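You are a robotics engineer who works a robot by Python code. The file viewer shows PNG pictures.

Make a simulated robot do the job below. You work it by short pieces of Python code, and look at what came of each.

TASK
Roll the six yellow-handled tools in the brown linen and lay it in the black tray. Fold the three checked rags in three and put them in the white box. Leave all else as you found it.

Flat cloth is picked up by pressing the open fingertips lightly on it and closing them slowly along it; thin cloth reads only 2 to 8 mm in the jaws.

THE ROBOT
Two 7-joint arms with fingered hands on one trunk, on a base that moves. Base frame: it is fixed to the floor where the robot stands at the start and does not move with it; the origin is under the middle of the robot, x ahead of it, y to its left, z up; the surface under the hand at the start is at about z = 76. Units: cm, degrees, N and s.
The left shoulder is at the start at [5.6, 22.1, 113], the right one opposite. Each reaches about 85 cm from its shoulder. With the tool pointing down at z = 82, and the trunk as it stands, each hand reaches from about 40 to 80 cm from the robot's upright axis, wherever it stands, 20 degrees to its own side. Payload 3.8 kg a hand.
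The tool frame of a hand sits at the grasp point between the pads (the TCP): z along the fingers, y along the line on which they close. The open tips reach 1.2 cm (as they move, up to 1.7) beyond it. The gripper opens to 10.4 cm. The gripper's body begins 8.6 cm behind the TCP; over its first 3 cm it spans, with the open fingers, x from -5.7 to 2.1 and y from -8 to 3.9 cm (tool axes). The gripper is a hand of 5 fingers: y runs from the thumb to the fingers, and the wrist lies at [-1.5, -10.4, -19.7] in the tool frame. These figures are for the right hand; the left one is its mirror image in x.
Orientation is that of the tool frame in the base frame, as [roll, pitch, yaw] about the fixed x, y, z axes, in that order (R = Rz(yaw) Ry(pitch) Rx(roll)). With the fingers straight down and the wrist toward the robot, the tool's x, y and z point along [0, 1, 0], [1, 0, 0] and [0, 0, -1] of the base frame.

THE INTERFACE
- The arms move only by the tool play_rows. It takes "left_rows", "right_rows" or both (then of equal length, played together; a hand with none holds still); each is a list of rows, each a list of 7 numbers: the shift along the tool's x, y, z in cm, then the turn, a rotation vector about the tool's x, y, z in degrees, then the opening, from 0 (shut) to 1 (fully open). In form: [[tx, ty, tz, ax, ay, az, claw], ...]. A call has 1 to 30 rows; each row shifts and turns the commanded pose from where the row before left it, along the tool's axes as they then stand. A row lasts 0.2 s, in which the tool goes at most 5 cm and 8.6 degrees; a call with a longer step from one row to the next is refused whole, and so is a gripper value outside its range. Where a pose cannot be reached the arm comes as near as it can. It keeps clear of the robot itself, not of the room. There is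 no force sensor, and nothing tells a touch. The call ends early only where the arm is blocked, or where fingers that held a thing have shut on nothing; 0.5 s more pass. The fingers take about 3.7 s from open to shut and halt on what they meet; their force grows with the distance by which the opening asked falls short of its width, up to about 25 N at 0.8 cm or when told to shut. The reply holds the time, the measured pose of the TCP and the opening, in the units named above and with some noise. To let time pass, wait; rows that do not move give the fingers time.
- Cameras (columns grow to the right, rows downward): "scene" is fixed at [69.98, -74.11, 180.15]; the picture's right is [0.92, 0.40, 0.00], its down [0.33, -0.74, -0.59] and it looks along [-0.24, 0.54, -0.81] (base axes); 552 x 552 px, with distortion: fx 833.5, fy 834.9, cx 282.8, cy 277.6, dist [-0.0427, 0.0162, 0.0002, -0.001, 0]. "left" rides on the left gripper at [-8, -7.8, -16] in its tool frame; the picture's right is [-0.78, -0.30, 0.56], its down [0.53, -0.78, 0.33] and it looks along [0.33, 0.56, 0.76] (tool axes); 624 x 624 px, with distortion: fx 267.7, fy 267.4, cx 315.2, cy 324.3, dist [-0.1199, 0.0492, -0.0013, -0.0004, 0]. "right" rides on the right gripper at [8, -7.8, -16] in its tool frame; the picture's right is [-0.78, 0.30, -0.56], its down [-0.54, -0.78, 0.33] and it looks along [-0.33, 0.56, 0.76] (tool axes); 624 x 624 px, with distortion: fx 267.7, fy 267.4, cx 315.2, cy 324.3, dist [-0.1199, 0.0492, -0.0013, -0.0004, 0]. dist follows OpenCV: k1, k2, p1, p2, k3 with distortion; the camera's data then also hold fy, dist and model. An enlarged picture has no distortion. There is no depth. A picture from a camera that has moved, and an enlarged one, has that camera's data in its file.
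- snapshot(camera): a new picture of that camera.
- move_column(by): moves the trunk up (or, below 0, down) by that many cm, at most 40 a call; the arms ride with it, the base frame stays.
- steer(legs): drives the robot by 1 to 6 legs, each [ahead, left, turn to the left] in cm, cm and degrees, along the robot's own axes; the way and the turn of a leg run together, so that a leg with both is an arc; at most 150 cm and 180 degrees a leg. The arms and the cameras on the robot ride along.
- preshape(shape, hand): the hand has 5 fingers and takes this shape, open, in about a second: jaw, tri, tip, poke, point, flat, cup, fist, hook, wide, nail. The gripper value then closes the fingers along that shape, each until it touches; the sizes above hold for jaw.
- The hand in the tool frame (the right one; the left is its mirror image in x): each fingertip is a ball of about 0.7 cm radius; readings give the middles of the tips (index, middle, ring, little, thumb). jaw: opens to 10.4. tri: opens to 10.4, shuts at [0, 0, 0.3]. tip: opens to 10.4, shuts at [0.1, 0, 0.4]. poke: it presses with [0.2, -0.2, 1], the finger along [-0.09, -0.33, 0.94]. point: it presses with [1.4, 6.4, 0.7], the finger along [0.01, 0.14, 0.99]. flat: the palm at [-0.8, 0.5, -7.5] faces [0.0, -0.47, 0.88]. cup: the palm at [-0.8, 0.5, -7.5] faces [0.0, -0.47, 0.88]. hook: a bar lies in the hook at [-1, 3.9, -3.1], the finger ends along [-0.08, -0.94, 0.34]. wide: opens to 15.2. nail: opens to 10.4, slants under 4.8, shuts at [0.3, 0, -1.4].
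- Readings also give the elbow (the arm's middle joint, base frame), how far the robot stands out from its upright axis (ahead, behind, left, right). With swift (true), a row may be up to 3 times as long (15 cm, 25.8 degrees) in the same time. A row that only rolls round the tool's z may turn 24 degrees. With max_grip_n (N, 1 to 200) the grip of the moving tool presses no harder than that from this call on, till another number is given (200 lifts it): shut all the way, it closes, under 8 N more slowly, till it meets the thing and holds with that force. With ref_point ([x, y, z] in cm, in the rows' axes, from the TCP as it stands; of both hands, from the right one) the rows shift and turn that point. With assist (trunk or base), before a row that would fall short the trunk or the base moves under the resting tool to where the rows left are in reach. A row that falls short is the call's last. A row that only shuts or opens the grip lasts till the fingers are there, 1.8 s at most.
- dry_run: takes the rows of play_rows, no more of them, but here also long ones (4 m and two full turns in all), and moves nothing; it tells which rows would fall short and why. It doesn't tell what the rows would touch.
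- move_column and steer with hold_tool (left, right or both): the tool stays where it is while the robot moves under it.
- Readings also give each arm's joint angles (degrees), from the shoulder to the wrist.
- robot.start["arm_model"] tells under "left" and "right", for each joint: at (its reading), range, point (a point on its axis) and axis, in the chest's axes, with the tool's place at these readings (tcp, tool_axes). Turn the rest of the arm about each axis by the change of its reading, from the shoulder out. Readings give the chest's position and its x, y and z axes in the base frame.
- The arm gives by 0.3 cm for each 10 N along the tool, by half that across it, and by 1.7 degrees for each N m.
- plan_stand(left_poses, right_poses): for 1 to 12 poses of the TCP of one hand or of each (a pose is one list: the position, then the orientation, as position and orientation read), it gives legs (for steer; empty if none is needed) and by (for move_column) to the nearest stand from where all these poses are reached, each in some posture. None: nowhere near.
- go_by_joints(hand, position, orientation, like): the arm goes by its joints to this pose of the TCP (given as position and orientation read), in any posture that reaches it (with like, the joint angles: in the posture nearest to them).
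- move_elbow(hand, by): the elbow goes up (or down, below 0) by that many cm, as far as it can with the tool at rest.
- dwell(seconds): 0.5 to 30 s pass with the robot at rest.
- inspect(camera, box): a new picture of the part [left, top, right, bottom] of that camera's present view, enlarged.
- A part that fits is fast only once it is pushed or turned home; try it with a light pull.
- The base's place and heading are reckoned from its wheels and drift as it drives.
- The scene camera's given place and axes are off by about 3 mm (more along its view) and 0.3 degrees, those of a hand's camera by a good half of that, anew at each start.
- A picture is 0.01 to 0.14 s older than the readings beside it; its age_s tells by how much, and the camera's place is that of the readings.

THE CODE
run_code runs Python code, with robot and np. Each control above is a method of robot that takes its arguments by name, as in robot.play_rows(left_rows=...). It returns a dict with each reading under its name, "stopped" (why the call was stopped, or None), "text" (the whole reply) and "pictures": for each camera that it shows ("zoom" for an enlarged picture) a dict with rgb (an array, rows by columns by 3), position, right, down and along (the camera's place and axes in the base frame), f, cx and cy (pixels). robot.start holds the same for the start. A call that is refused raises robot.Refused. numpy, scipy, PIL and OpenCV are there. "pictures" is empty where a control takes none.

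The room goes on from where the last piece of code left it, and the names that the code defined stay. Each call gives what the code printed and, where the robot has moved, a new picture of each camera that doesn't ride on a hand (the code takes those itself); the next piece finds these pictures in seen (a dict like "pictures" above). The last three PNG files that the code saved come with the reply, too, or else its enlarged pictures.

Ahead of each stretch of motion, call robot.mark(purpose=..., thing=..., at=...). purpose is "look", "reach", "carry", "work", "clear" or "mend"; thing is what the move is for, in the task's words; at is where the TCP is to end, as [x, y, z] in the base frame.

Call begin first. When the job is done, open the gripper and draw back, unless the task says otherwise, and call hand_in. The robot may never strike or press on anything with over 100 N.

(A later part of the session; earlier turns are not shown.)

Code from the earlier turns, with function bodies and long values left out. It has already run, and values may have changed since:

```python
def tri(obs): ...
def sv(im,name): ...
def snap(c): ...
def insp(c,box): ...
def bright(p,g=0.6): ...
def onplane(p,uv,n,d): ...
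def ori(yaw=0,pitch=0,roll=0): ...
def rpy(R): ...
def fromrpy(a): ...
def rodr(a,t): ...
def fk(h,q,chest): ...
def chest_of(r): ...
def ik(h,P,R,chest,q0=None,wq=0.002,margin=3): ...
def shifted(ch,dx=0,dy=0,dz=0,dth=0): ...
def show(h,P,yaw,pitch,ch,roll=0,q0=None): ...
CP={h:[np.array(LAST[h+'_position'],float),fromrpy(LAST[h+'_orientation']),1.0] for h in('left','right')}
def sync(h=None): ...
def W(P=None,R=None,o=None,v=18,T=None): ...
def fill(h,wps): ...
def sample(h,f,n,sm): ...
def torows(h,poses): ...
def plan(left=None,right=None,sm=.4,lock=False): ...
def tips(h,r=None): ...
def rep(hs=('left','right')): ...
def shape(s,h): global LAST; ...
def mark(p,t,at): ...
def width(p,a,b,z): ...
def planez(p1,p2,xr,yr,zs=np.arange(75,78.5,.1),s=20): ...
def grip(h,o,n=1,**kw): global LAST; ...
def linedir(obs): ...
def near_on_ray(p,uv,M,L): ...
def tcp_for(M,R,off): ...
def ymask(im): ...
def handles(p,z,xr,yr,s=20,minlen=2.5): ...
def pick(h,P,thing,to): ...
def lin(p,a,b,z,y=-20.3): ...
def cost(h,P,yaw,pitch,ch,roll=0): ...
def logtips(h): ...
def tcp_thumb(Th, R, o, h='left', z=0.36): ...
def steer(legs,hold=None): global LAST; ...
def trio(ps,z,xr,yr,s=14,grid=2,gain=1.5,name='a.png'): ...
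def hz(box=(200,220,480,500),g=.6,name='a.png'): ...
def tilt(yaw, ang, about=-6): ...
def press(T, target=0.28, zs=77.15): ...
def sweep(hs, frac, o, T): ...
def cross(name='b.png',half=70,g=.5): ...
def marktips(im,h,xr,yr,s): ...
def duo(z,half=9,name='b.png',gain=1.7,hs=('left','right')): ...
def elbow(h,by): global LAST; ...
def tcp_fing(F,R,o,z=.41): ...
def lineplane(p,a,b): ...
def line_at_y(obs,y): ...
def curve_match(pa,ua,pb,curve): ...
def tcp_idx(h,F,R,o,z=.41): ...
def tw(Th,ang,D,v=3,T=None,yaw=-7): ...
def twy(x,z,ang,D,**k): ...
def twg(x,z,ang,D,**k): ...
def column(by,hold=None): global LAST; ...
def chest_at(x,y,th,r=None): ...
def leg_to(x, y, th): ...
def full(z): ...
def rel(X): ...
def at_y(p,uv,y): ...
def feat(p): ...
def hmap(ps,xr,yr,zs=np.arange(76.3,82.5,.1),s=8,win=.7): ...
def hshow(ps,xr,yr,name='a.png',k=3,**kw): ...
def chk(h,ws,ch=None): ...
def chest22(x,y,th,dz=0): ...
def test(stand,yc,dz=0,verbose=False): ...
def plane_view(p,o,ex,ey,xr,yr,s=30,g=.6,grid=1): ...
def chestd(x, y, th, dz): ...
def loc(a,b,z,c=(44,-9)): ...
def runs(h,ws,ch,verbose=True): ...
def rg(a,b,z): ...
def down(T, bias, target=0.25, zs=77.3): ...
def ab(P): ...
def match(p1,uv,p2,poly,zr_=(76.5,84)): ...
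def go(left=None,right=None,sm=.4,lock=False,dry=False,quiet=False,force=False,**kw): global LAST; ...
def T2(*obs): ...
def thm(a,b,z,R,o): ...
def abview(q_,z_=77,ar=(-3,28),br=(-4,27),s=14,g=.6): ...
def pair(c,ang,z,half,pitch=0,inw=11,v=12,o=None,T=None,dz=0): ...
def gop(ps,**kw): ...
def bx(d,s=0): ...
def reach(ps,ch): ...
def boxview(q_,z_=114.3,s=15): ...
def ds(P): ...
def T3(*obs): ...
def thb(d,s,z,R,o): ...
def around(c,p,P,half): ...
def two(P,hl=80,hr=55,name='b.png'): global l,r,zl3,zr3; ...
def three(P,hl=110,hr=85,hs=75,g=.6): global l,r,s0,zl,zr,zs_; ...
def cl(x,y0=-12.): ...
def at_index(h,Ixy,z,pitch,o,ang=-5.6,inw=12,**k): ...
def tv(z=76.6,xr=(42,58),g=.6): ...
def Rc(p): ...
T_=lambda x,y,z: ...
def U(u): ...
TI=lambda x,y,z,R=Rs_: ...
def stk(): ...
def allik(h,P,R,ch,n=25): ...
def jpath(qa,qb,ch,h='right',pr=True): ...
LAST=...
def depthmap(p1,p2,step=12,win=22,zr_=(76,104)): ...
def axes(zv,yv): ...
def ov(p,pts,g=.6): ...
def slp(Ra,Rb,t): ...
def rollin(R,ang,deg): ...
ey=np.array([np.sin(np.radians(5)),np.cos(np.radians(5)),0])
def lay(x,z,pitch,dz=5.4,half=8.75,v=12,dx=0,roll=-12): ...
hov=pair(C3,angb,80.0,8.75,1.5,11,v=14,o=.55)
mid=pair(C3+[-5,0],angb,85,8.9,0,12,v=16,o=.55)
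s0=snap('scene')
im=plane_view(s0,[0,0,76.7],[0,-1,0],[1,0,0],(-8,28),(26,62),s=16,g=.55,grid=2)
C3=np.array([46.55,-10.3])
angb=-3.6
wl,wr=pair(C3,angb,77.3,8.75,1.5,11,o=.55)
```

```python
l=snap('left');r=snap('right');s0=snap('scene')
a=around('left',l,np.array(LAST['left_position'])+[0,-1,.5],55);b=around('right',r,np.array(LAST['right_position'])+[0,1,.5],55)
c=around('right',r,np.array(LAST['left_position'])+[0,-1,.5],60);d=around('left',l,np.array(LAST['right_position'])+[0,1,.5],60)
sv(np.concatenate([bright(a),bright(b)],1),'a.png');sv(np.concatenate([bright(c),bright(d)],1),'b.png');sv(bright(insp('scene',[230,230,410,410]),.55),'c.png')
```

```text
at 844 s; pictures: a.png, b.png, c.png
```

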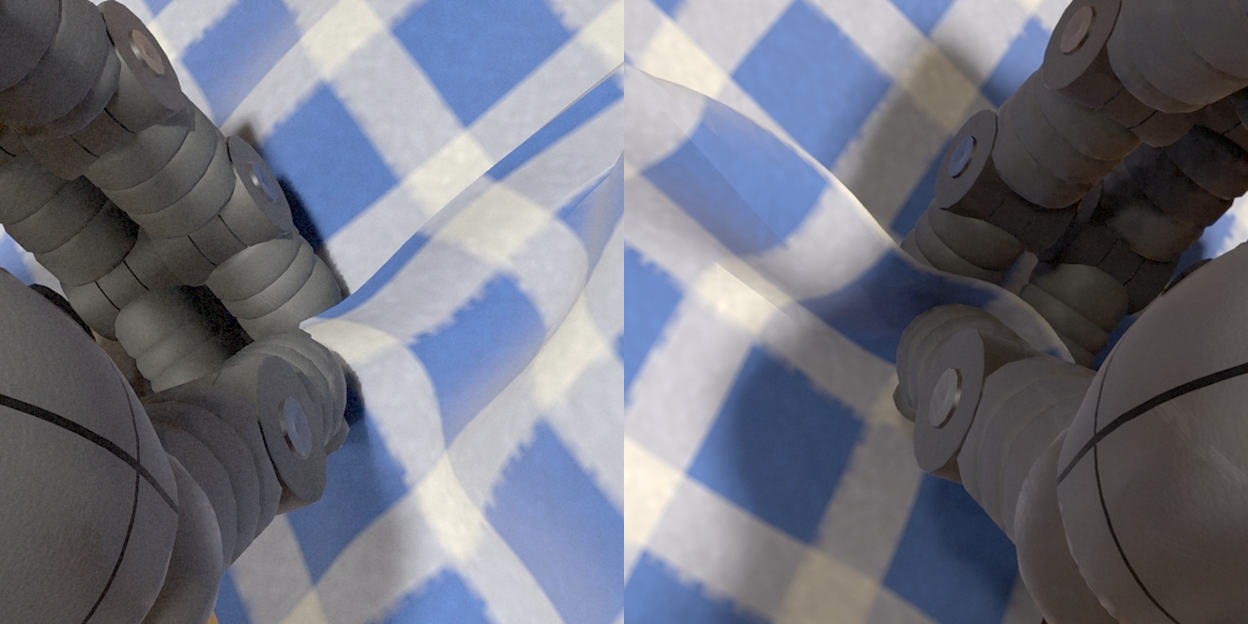

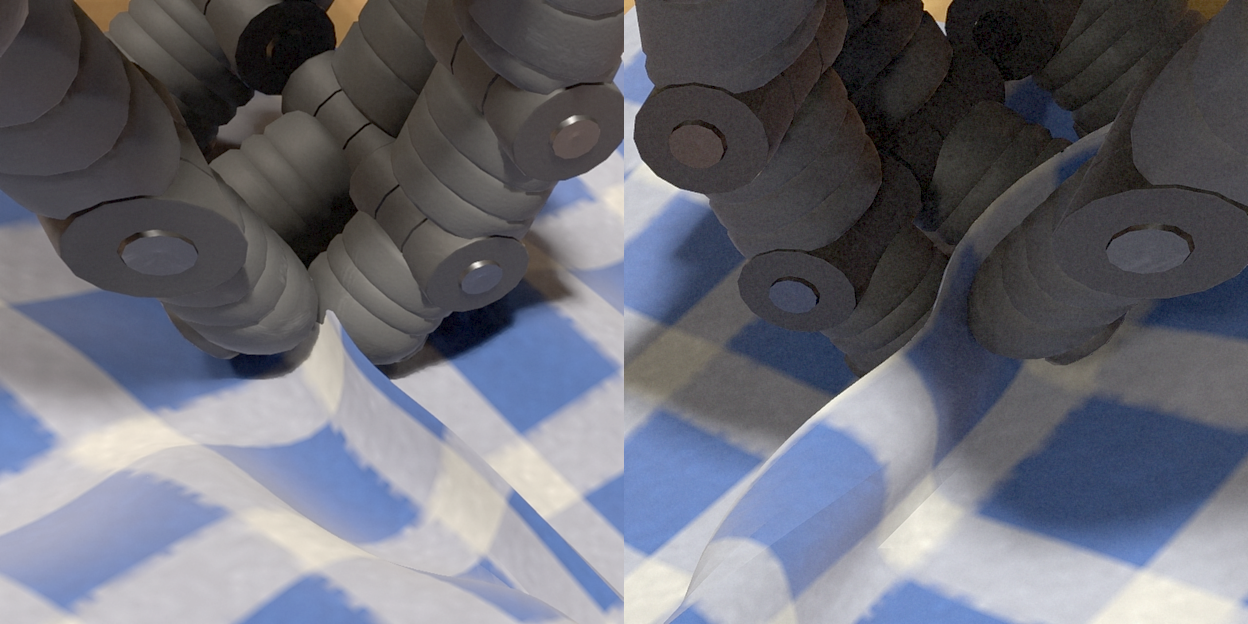

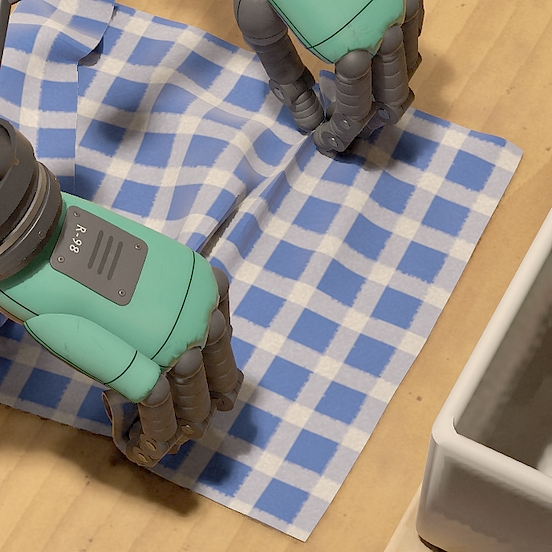

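```python
mark('carry','blue checked rag',[*(C3+[0,8.7]),104])
gop([pair(C3,angb,79.2,8.7,1.5,11,v=4),pair(C3+[-.3,0],angb,85,8.7,4,11.5,v=8)],sm=.3)
l=snap('left');r=snap('right');s0=snap('scene')
c=around('right',r,np.array(LAST['left_position'])+[0,-1,-1],90);d=around('left',l,np.array(LAST['right_position'])+[0,1,-1],90)
sv(np.concatenate([bright(c),bright(d)],1),'b.png');sv(bright(insp('scene',[190,190,440,440]),.55),'c.png')
```

```text
t 845.7
left pos [46.79, -1.61, 85.14] err [-0.01  0.01  0.14] [-0.   0.3 -0.2] open 0.54 q [25.9, 37.6, -55.0, 118.9, 6.5, -75.0, 56.3] elbow [22.7, 32.79, 101.79]
   tips [[-0.35, 1.12, 0.35], [1.17, 0.79, 0.35], [2.84, 0.46, 0.17], [4.22, 0.68, -1.32], [-0.01, -0.23, -0.03]]
right pos [45.64, -19.05, 85.12] err [-0.06 -0.07  0.12] [-0.2  0.3  0. ] open 0.78 q [30.6, 44.6, -56.4, 117.0, 17.6, -63.7, 46.9] elbow [11.0, -45.2, 104.62]
   tips [[0.73, 1.15, 0.39], [-1.08, 0.99, 0.22], [-2.66, 0.62, 0.01], [-4.17, 0.9, -1.24], [0.2, 0.04, -0.17]]
at 846 s; pictures: scene, b.png, c.png
```

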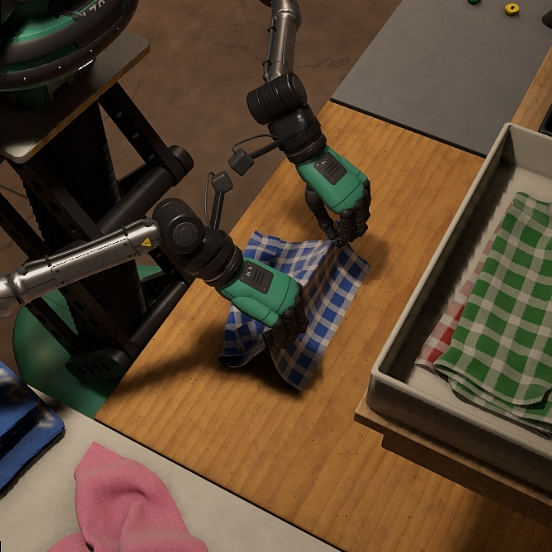

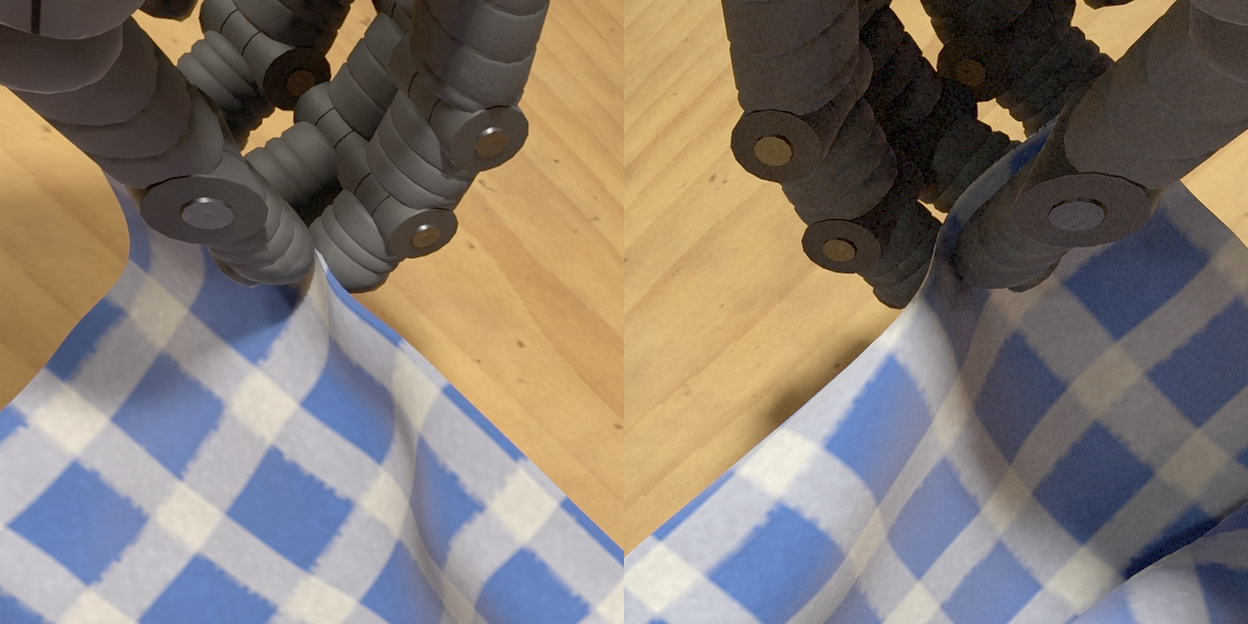

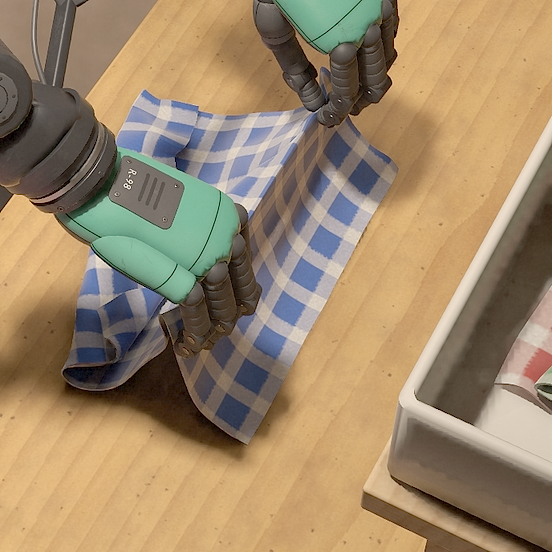

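```python
ps=[pair(C3+[.3,0],angb,93,8.6,8,12.5,v=12),pair((51,-13),-5,104,8.55,15,13,v=12)]
mark('carry','blue checked rag',ps[-1][0]['P'])
gop(ps)
l=snap('left');r=snap('right');s0=snap('scene')
a=plane_view(l,[50.5,-13,0],-ey,[0,0,1],(-16,16),(75,109),s=17,g=.6,grid=2);b=plane_view(r,[50.5,-13,0],-ey,[0,0,1],(-16,16),(75,109),s=17,g=.6,grid=2)
sv(np.concatenate([a,b],1),'a.png');sv(bright(insp('scene',[200,150,470,420]),.5),'c.png')
```

```text
t 848.6
left pos [51.66, -4.49, 104.13] err [-0.09 -0.01  0.13] [-0.2  0.  -0.4] open 0.33 q [44.8, 31.3, -47.9, 125.9, 15.2, -91.1, 47.4] elbow [29.91, 28.99, 105.49]
   tips [[-0.93, 0.96, 0.37], [1.14, 0.8, 0.32], [2.84, 0.46, 0.17], [4.17, 0.62, -1.31], [-0.31, -0.18, -0.03]]
right pos [50.23, -21.54, 104.12] err [-0.02 -0.02  0.12] [-0.2  0.3  0.4] open 0.51 q [46.0, 47.7, -45.0, 126.8, 31.4, -75.5, 41.2] elbow [14.91, -47.29, 109.51]
   tips [[0.58, 1.26, 0.43], [-1.08, 0.93, 0.32], [-2.66, 0.53, 0.0], [-4.21, 0.76, -1.28], [0.24, 0.01, 0.03]]
at 850 s; pictures: scene, a.png, c.png
```

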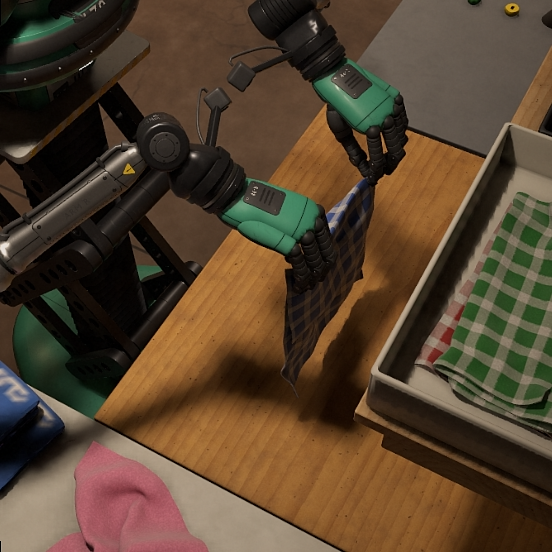

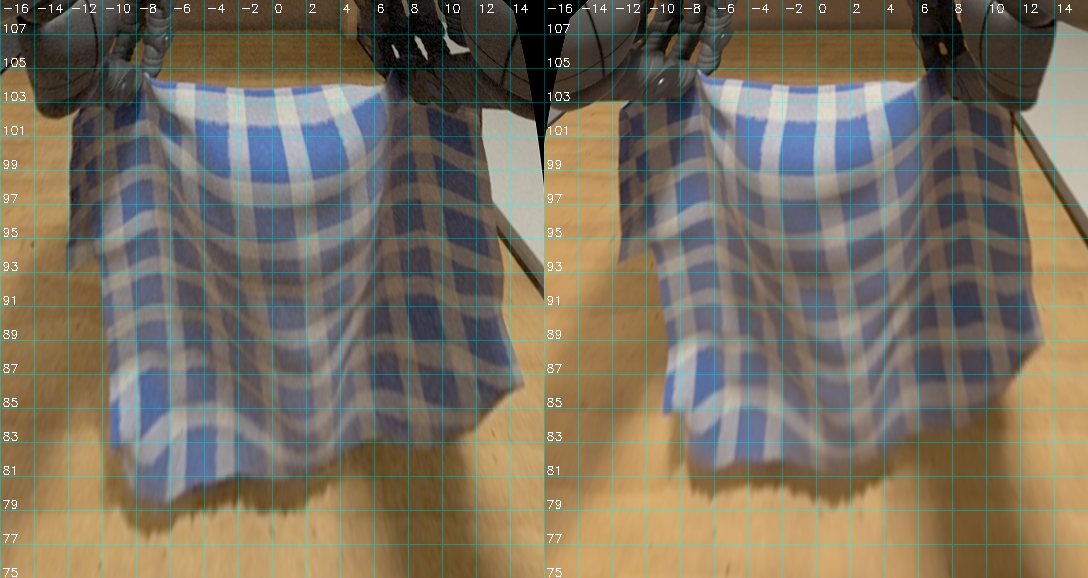

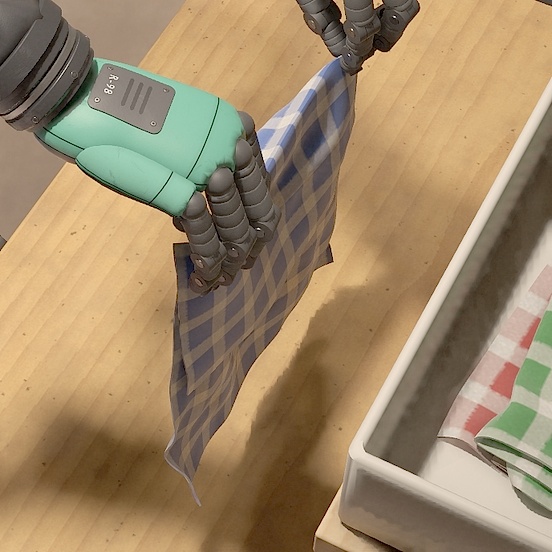

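```python
mark('carry','blue checked rag',[*bx(1.8,8.5),142.5])
column(12)
ps=[pair((55,-17.5),-5,131,8.5,26,13,v=18),pair(bx(-5),-5,142.5,8.5,35,13,v=16),pair(bx(-1.5),-5,144,8.5,37,13,v=9),pair(bx(1.9),-5,143,8.5,38,13,v=6)]
ok=gop(ps,sm=.5)
l=snap('left');r=snap('right');s0=snap('scene')
sv(np.concatenate([bright(l),bright(r)],1),'a.png');sv(bright(insp('scene',[312,120,552,360]),.55),'b.png')
```

```text
None [-43.1, 2.5] [0.32, -2.18, 136.11] [[0.9876, -0.1567, -0.0026], [0.1567, 0.9876, 0.0], [0.0025, -0.0004, 1.0]] [54.0, 37.0, 37.0, 46.0]
left pos [51.71, -4.44, 116.02] err [0. 0. 0.] [0. 0. 0.] open 0.06 q [31.6, 20.1, -37.3, 122.6, 6.1, -91.2, 33.8] elbow [25.4, 24.71, 113.4]
   tips [[0.04, 1.33, 0.49], [1.17, 0.05, 0.06], [2.83, 0.19, 0.06], [4.25, 0.42, -1.36], [-0.65, 0.23, -0.08]]
right pos [50.26, -21.53, 115.97] err [0. 0. 0.] [0. 0. 0.] open 0.39 q [34.5, 38.5, -35.3, 123.3, 26.6, -78.2, 32.1] elbow [13.4, -43.69, 117.69]
   tips [[0.65, 1.19, 0.42], [-1.08, 0.93, 0.32], [-2.76, 0.53, 0.06], [-4.24, 0.65, -1.2], [0.24, 0.13, -0.03]]
t 856.9
left pos [67.1, -14.29, 143.08] err [0.07 0.   0.08] [0.1 0.5 0.4] open 0.0 q [82.5, 7.5, -49.8, 79.6, 14.0, -76.8, 37.5] elbow [36.79, 15.99, 134.1]
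   tips [[0.04, 1.33, 0.49], [1.11, -0.04, 0.02], [2.81, 0.2, -0.03], [4.25, 0.42, -1.36], [-0.64, 0.43, -0.05]]
right pos [65.61, -31.17, 143.12] err [0.06 0.06 0.12] [0.  0.3 0.3] open 0.39 q [69.5, 29.0, -27.5, 88.8, 36.1, -67.4, 8.7] elbow [23.89, -41.4, 129.31]
   tips [[0.65, 1.19, 0.42], [-1.08, 0.93, 0.32], [-2.76, 0.53, 0.06], [-4.24, 0.65, -1.2], [0.21, -0.01, 0.02]]
at 858 s; pictures: scene, a.png, b.png
```

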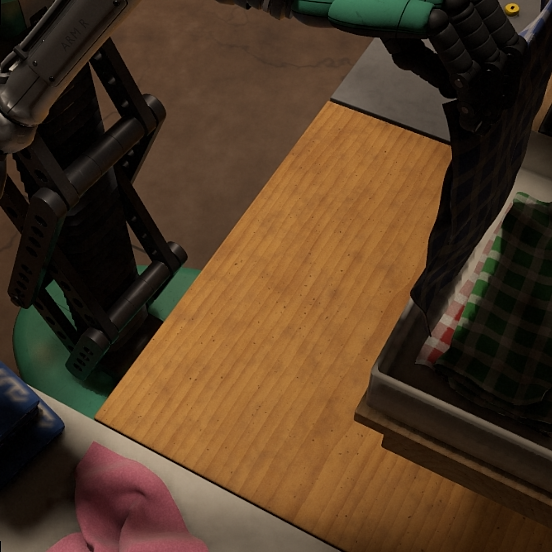

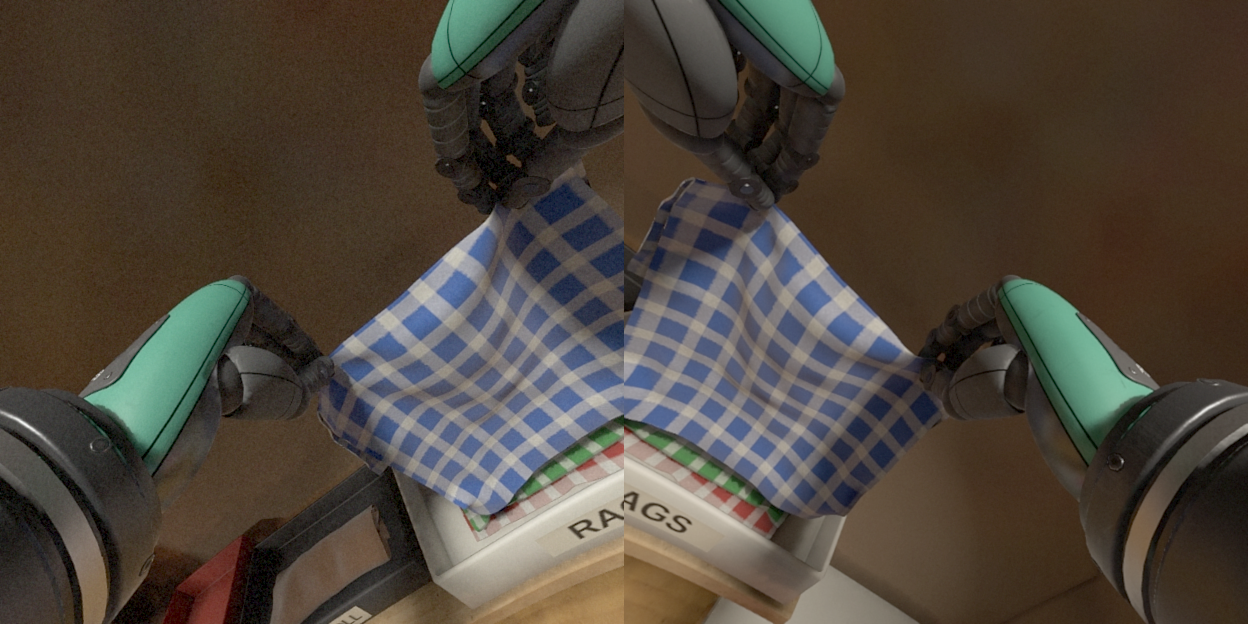

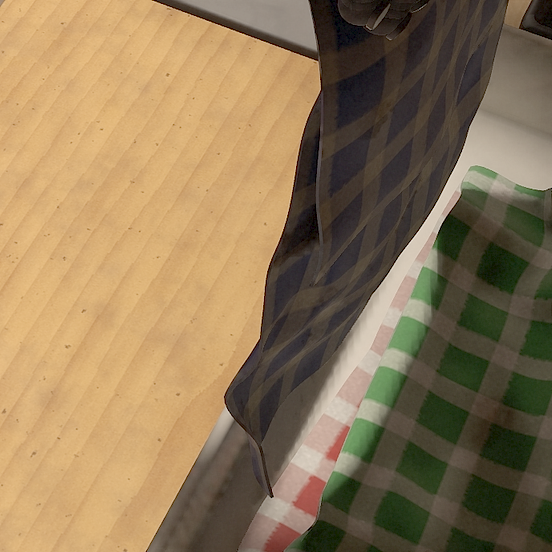

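```python
Pc=[*bx(2.5,0),121]
zl=around('left',l,Pc,110);zr=around('right',r,Pc,110)
sv(bright(zl,.5),'a.png');sv(bright(zr,.5),'b.png')
print(ds(l['position']),ds(r['position']))
```

```text
[-15.2   2.4 150. ] [-15.3  -2.4 150. ]
at 858 s; pictures: a.png, b.png
```

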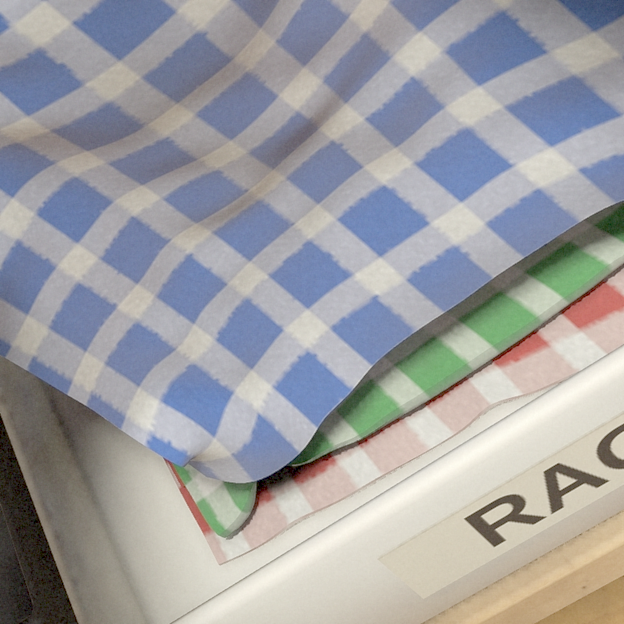

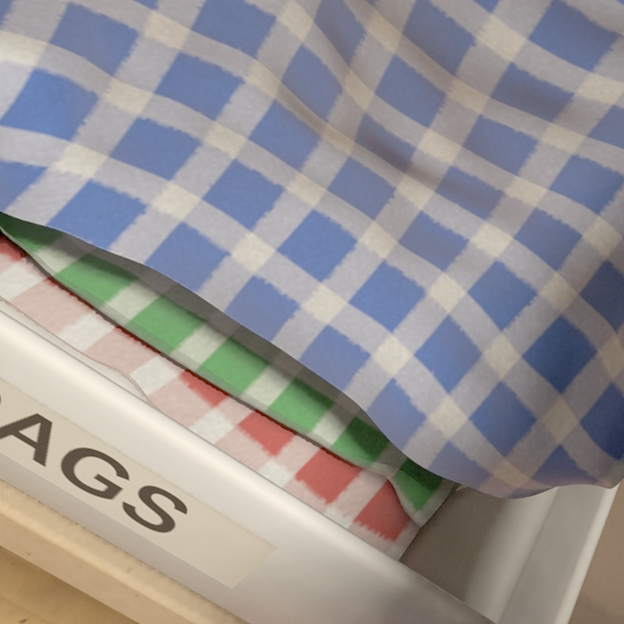

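```python
def pb(d,z,p,v=8,o=None,T=None,half=8.5,s=0): return pair(bx(d,s),-5,z,half,p,13,v=v,o=o,T=T)
mark('work','blue checked rag',[*bx(9.8,8.5),134.6])
ok=gop([pb(1.9,138.9,38,7),pb(3.0,138.0,38,6),pb(6.3,136.9,40,7),pb(9.8,134.6,43,8)],sm=.3)
l=snap('left');r=snap('right');s0=snap('scene')
sv(np.concatenate([boxview(l,117.2),boxview(r,117.2)],1),'a.png');sv(bright(insp('scene',[342,190,552,400]),.5),'b.png')
Pc=[*bx(6,0),118];zl=around('left',l,Pc,120);zr=around('right',r,Pc,120);sv(np.concatenate([bright(zl,.55),bright(zr,.55)],1),'c.png')
```

```text
t 860.2
left pos [74.94, -14.94, 134.65] err [0.03 0.03 0.05] [0.  0.3 0. ] open 0.0 q [76.4, 6.4, -54.8, 65.8, 4.3, -55.9, 43.1] elbow [36.3, 15.41, 130.79]
   tips [[0.04, 1.33, 0.49], [1.11, -0.04, 0.02], [2.81, 0.2, -0.03], [4.25, 0.42, -1.36], [-0.64, 0.43, -0.05]]
right pos [73.45, -31.82, 134.65] err [0.03 0.08 0.05] [-0.2  0.1 -0. ] open 0.39 q [63.6, 23.8, -30.1, 74.5, 30.1, -45.5, 4.6] elbow [24.41, -38.9, 126.2]
   tips [[0.65, 1.19, 0.42], [-1.19, 0.84, 0.29], [-2.76, 0.53, 0.06], [-4.24, 0.65, -1.2], [0.21, -0.01, 0.02]]
at 861 s; pictures: scene, a.png, b.png, c.png
```

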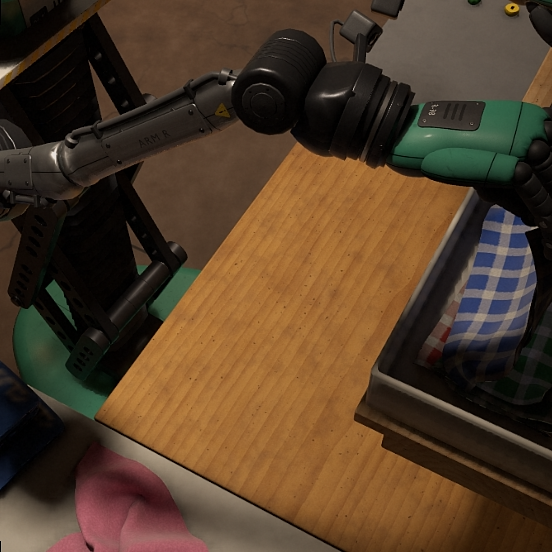

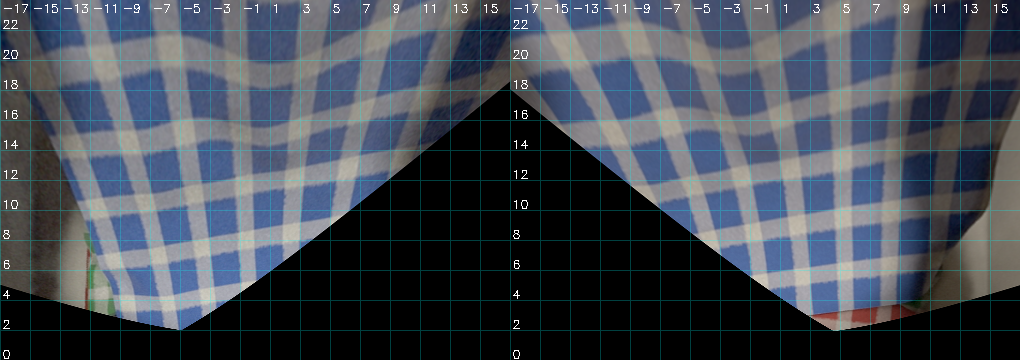

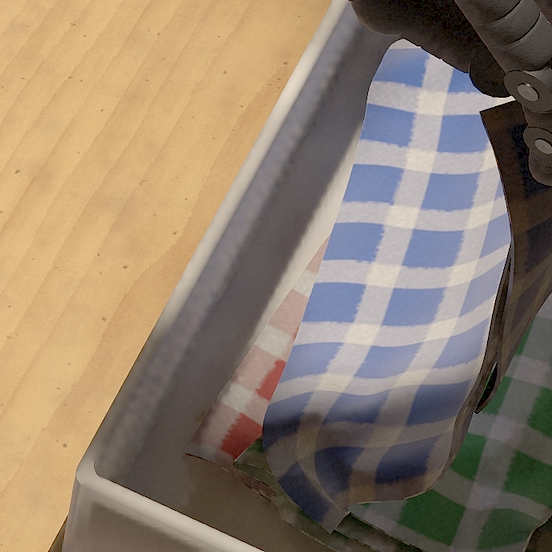

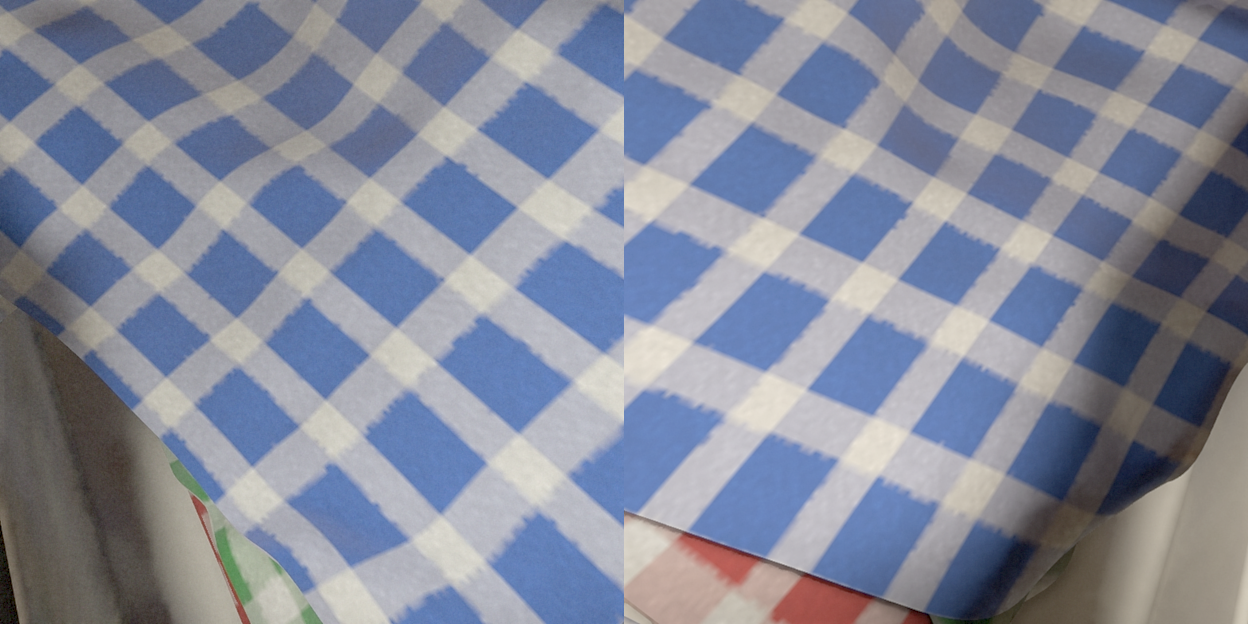

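```python
def pb(d,z,p,v=8,o=None,T=None,half=8.5,s=0,dz=0): return pair(bx(d,s),-5,z,half,p,13,v=v,o=o,T=T,dz=dz)
mark('work','blue checked rag',[*bx(16.2,8.8),127.2])
ok=gop([pb(13.2,133.2,46,7,s=.3,dz=.8),pb(15.4,130.3,48,7,s=.4,dz=.3),pb(16.3,127.2,48,6,s=.4)],sm=.3)
l=snap('left');r=snap('right');s0=snap('scene')
sv(np.concatenate([bright(l,.55),bright(r,.55)],1),'a.png');zs1=insp('scene',[342,200,552,410]);sv(bright(zs1,.5),'b.png')
sv(np.concatenate([boxview(l,117.2),boxview(r,117.2)],1),'c.png')
```

```text
t 863.1
left pos [81.39, -15.11, 127.19] err [-0.03  0.02 -0.01] [-0.   0.5  0.1] open 0.0 q [74.5, -1.3, -55.9, 41.3, -11.6, -34.3, 54.7] elbow [35.39, 11.51, 129.9]
   tips [[0.04, 1.33, 0.49], [1.11, -0.04, 0.02], [2.81, 0.2, -0.03], [4.25, 0.42, -1.36], [-0.64, 0.43, -0.05]]
right pos [79.99, -31.94, 127.22] err [0.06 0.12 0.02] [-0.1  0.3  0.3] open 0.39 q [65.2, 15.9, -33.5, 50.9, 32.1, -22.5, -3.6] elbow [26.3, -35.2, 126.29]
   tips [[0.65, 1.19, 0.42], [-1.19, 0.84, 0.29], [-2.76, 0.53, 0.06], [-4.24, 0.65, -1.2], [0.21, -0.01, 0.02]]
at 863 s; pictures: scene, a.png, b.png, c.png
```

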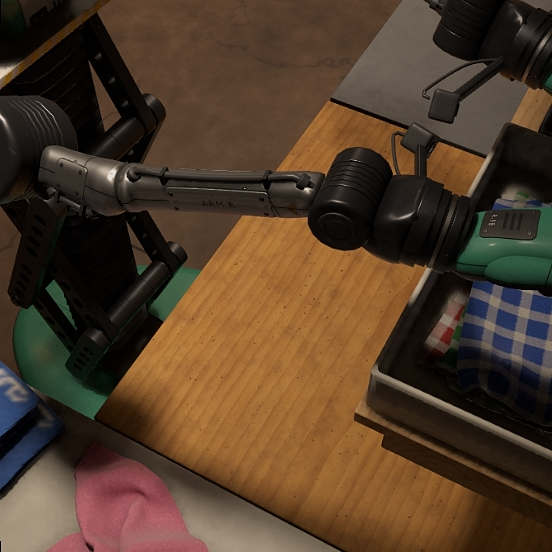

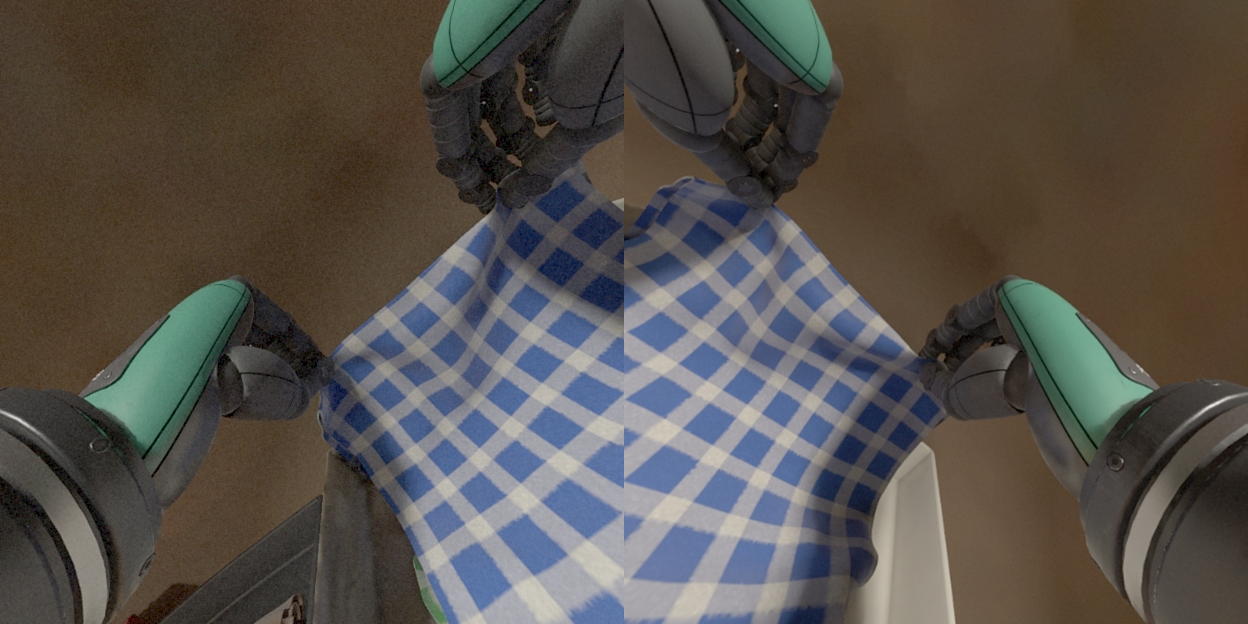

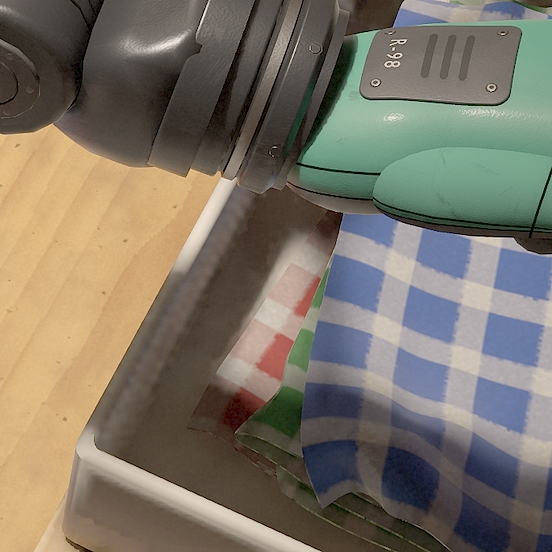

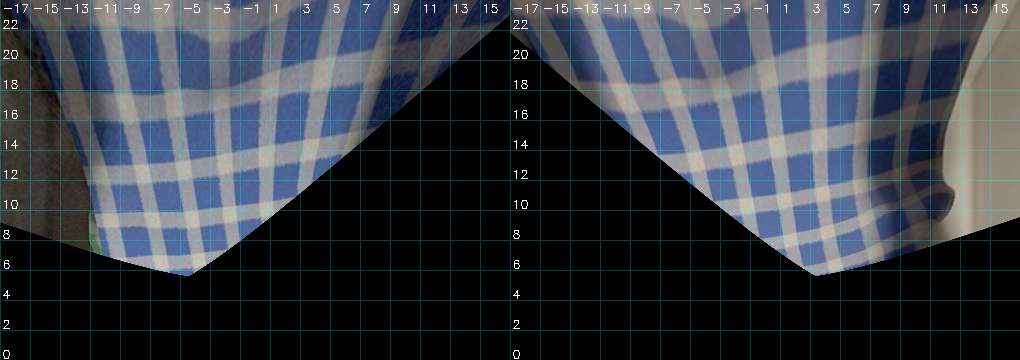

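```python
mark('work','blue checked rag',[*bx(7,8.8),119])
ok=gop([pb(15.4,124.9,42,6,s=.4),pb(12.2,122.5,31,7,s=.4),pb(9.4,120.8,24,7,s=.4),pb(7.0,119.1,20,6,s=.4)],sm=.3)
l=snap('left');r=snap('right');s0=snap('scene')
sv(np.concatenate([bright(l,.55),bright(r,.55)],1),'a.png');zs1=insp('scene',[342,200,552,410]);sv(bright(zs1,.5),'b.png')
sv(np.concatenate([boxview(l,118),boxview(r,118)],1),'c.png')
```

```text
t 866.0
left pos [72.17, -14.34, 119.12] err [ 0.02 -0.01  0.02] [-0.1  0.2 -0.1] open 0.0 q [68.6, 5.0, -54.1, 60.9, 17.6, -61.5, 37.4] elbow [35.32, 14.79, 126.99]
   tips [[0.04, 1.33, 0.49], [1.11, -0.04, 0.02], [2.81, 0.2, -0.03], [4.25, 0.42, -1.36], [-0.6, 0.47, -0.11]]
right pos [70.67, -31.23, 119.15] err [0.   0.04 0.05] [-0.1  0.1  0.1] open 0.39 q [59.0, 24.0, -35.3, 69.3, 37.1, -56.0, 4.4] elbow [23.5, -38.69, 124.09]
   tips [[0.65, 1.19, 0.42], [-1.12, 0.9, 0.32], [-2.76, 0.53, 0.06], [-4.24, 0.65, -1.2], [0.16, 0.02, 0.02]]
at 866 s; pictures: scene, a.png, b.png, c.png
```

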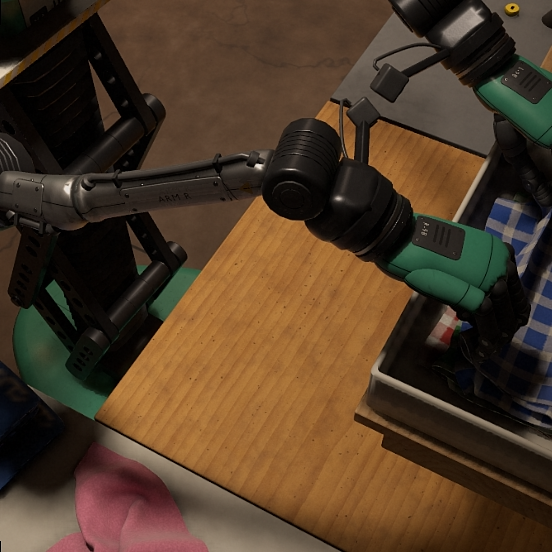

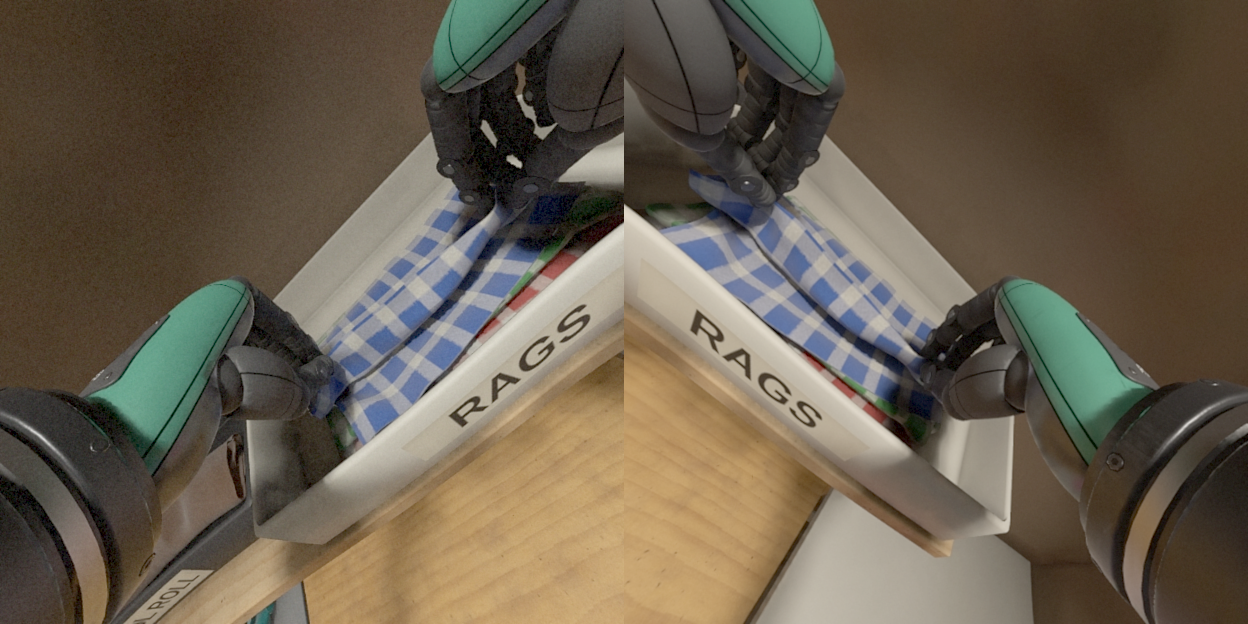

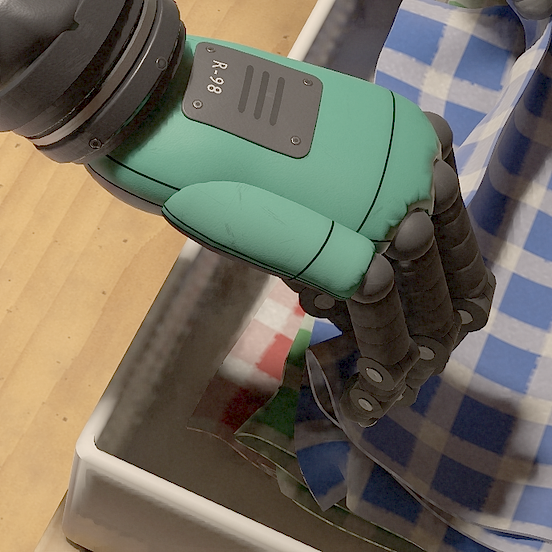

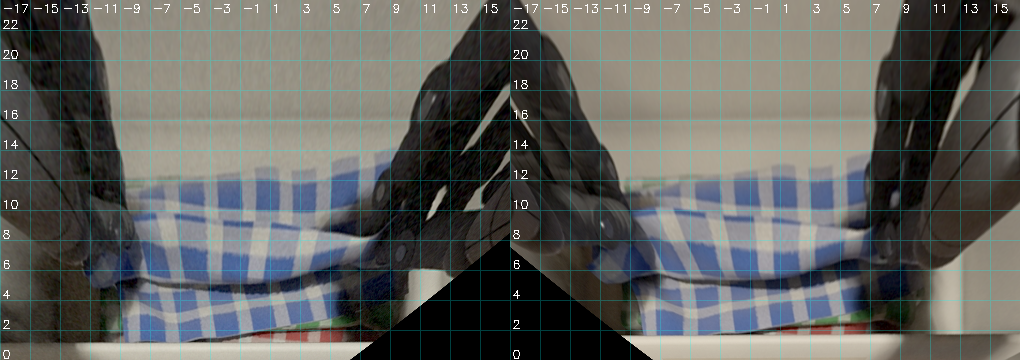

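```python
mark('work','blue checked rag',[*bx(5.9,8.8),118.8])
ok=gop([pb(5.9,118.8,19,4,s=.4)],sm=.2,quiet=True)
mark('clear','blue checked rag',[*bx(1,9.5),131])
ok=gop([pb(5.8,118.8,19,o=.2,T=.9,s=.4),pb(4.5,120.7,11,5,s=.4),pb(3.8,125.3,13,9,s=.4,half=8.7),pb(.5,131,20,12,s=.4,half=9.3)],sm=.3)
l=snap('left');r=snap('right');s0=snap('scene')
sv(np.concatenate([bright(l,.55),bright(r,.55)],1),'a.png');zs1=insp('scene',[342,190,552,430]);sv(bright(zs1,.5),'b.png')
sv(np.concatenate([boxview(l,117.5),boxview(r,117.5)],1),'c.png')
```

```text
t 871.5
left pos [65.78, -13.0, 131.01] err [ 0.04 -0.02  0.01] [-0.1  0.3 -0. ] open 2.1 q [74.3, 9.8, -50.0, 80.3, 23.2, -81.8, 37.4] elbow [36.42, 17.3, 129.99]
   tips [[-0.59, 1.78, 0.39], [1.04, 1.81, 0.46], [2.78, 1.8, -0.03], [4.33, 1.98, -1.2], [0.06, -1.87, 0.3]]
right pos [64.2, -31.51, 131.15] err [ 0.08 -0.    0.15] [-0.2  0.2 -0.1] open 1.92 q [63.6, 30.5, -30.4, 86.9, 41.0, -75.0, 9.4] elbow [22.7, -41.79, 126.89]
   tips [[0.55, 1.84, 0.4], [-1.14, 1.73, 0.4], [-2.73, 1.89, -0.04], [-4.12, 2.02, -1.14], [-0.08, -1.94, 0.32]]
at 871 s; pictures: scene, a.png, b.png, c.png
```

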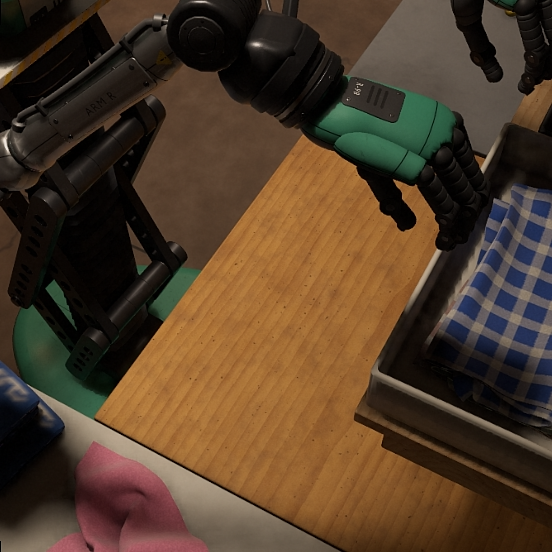

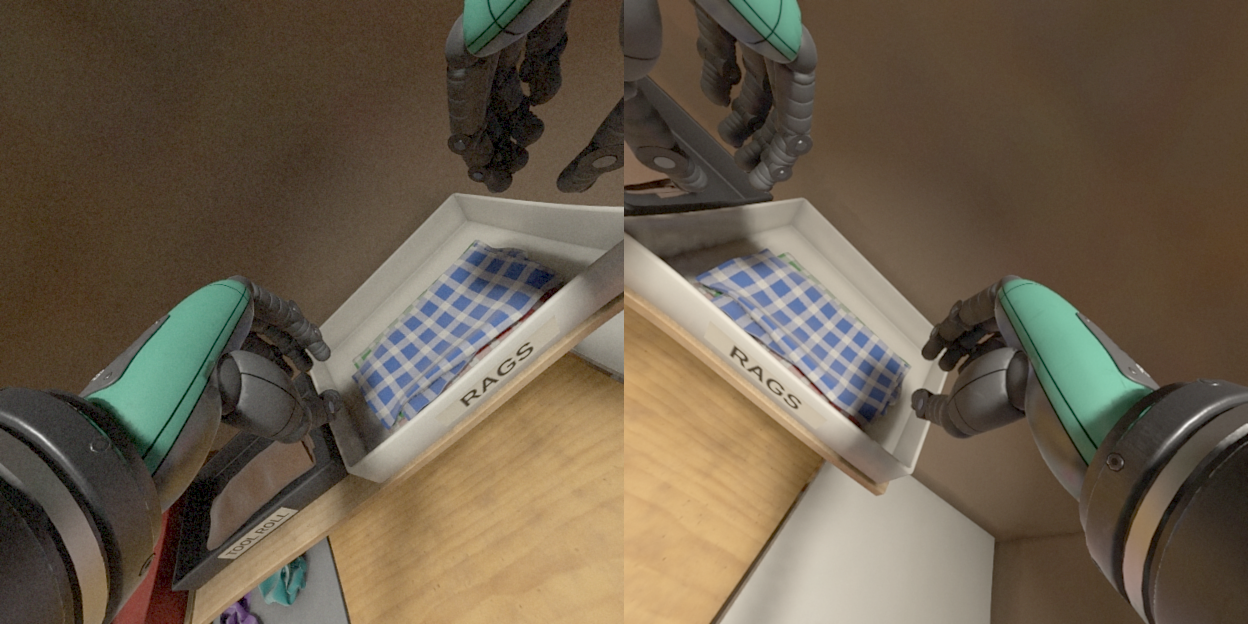

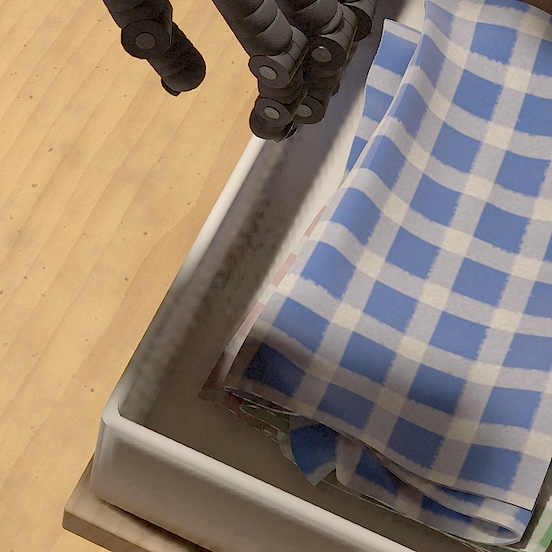

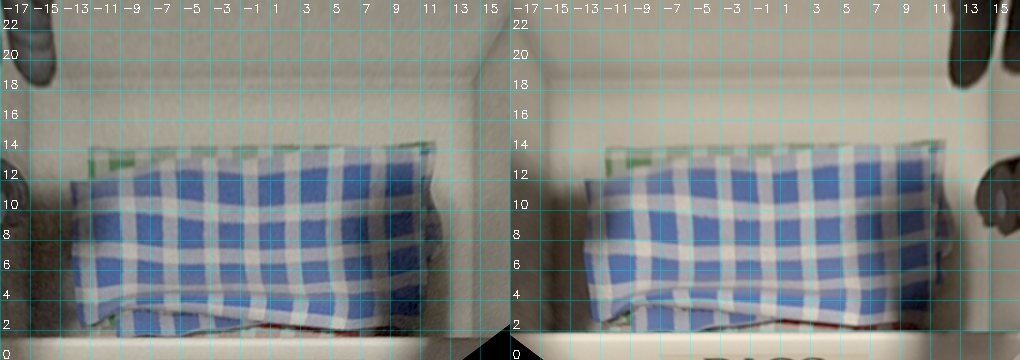

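```python
zl=around('left',l,[*bx(8,0),117],125);zr=around('right',r,[*bx(8,0),117],125)
sv(np.concatenate([bright(zl,.6),bright(zr,.6)],1),'a.png')
zt=insp('left',[150,390,360,600]);sv(bright(zt,.5),'b.png')
zs1=insp('scene',[412,310,552,450]);sv(bright(zs1,.45),'c.png')
```

```text
at 871 s; pictures: a.png, b.png, c.png
```

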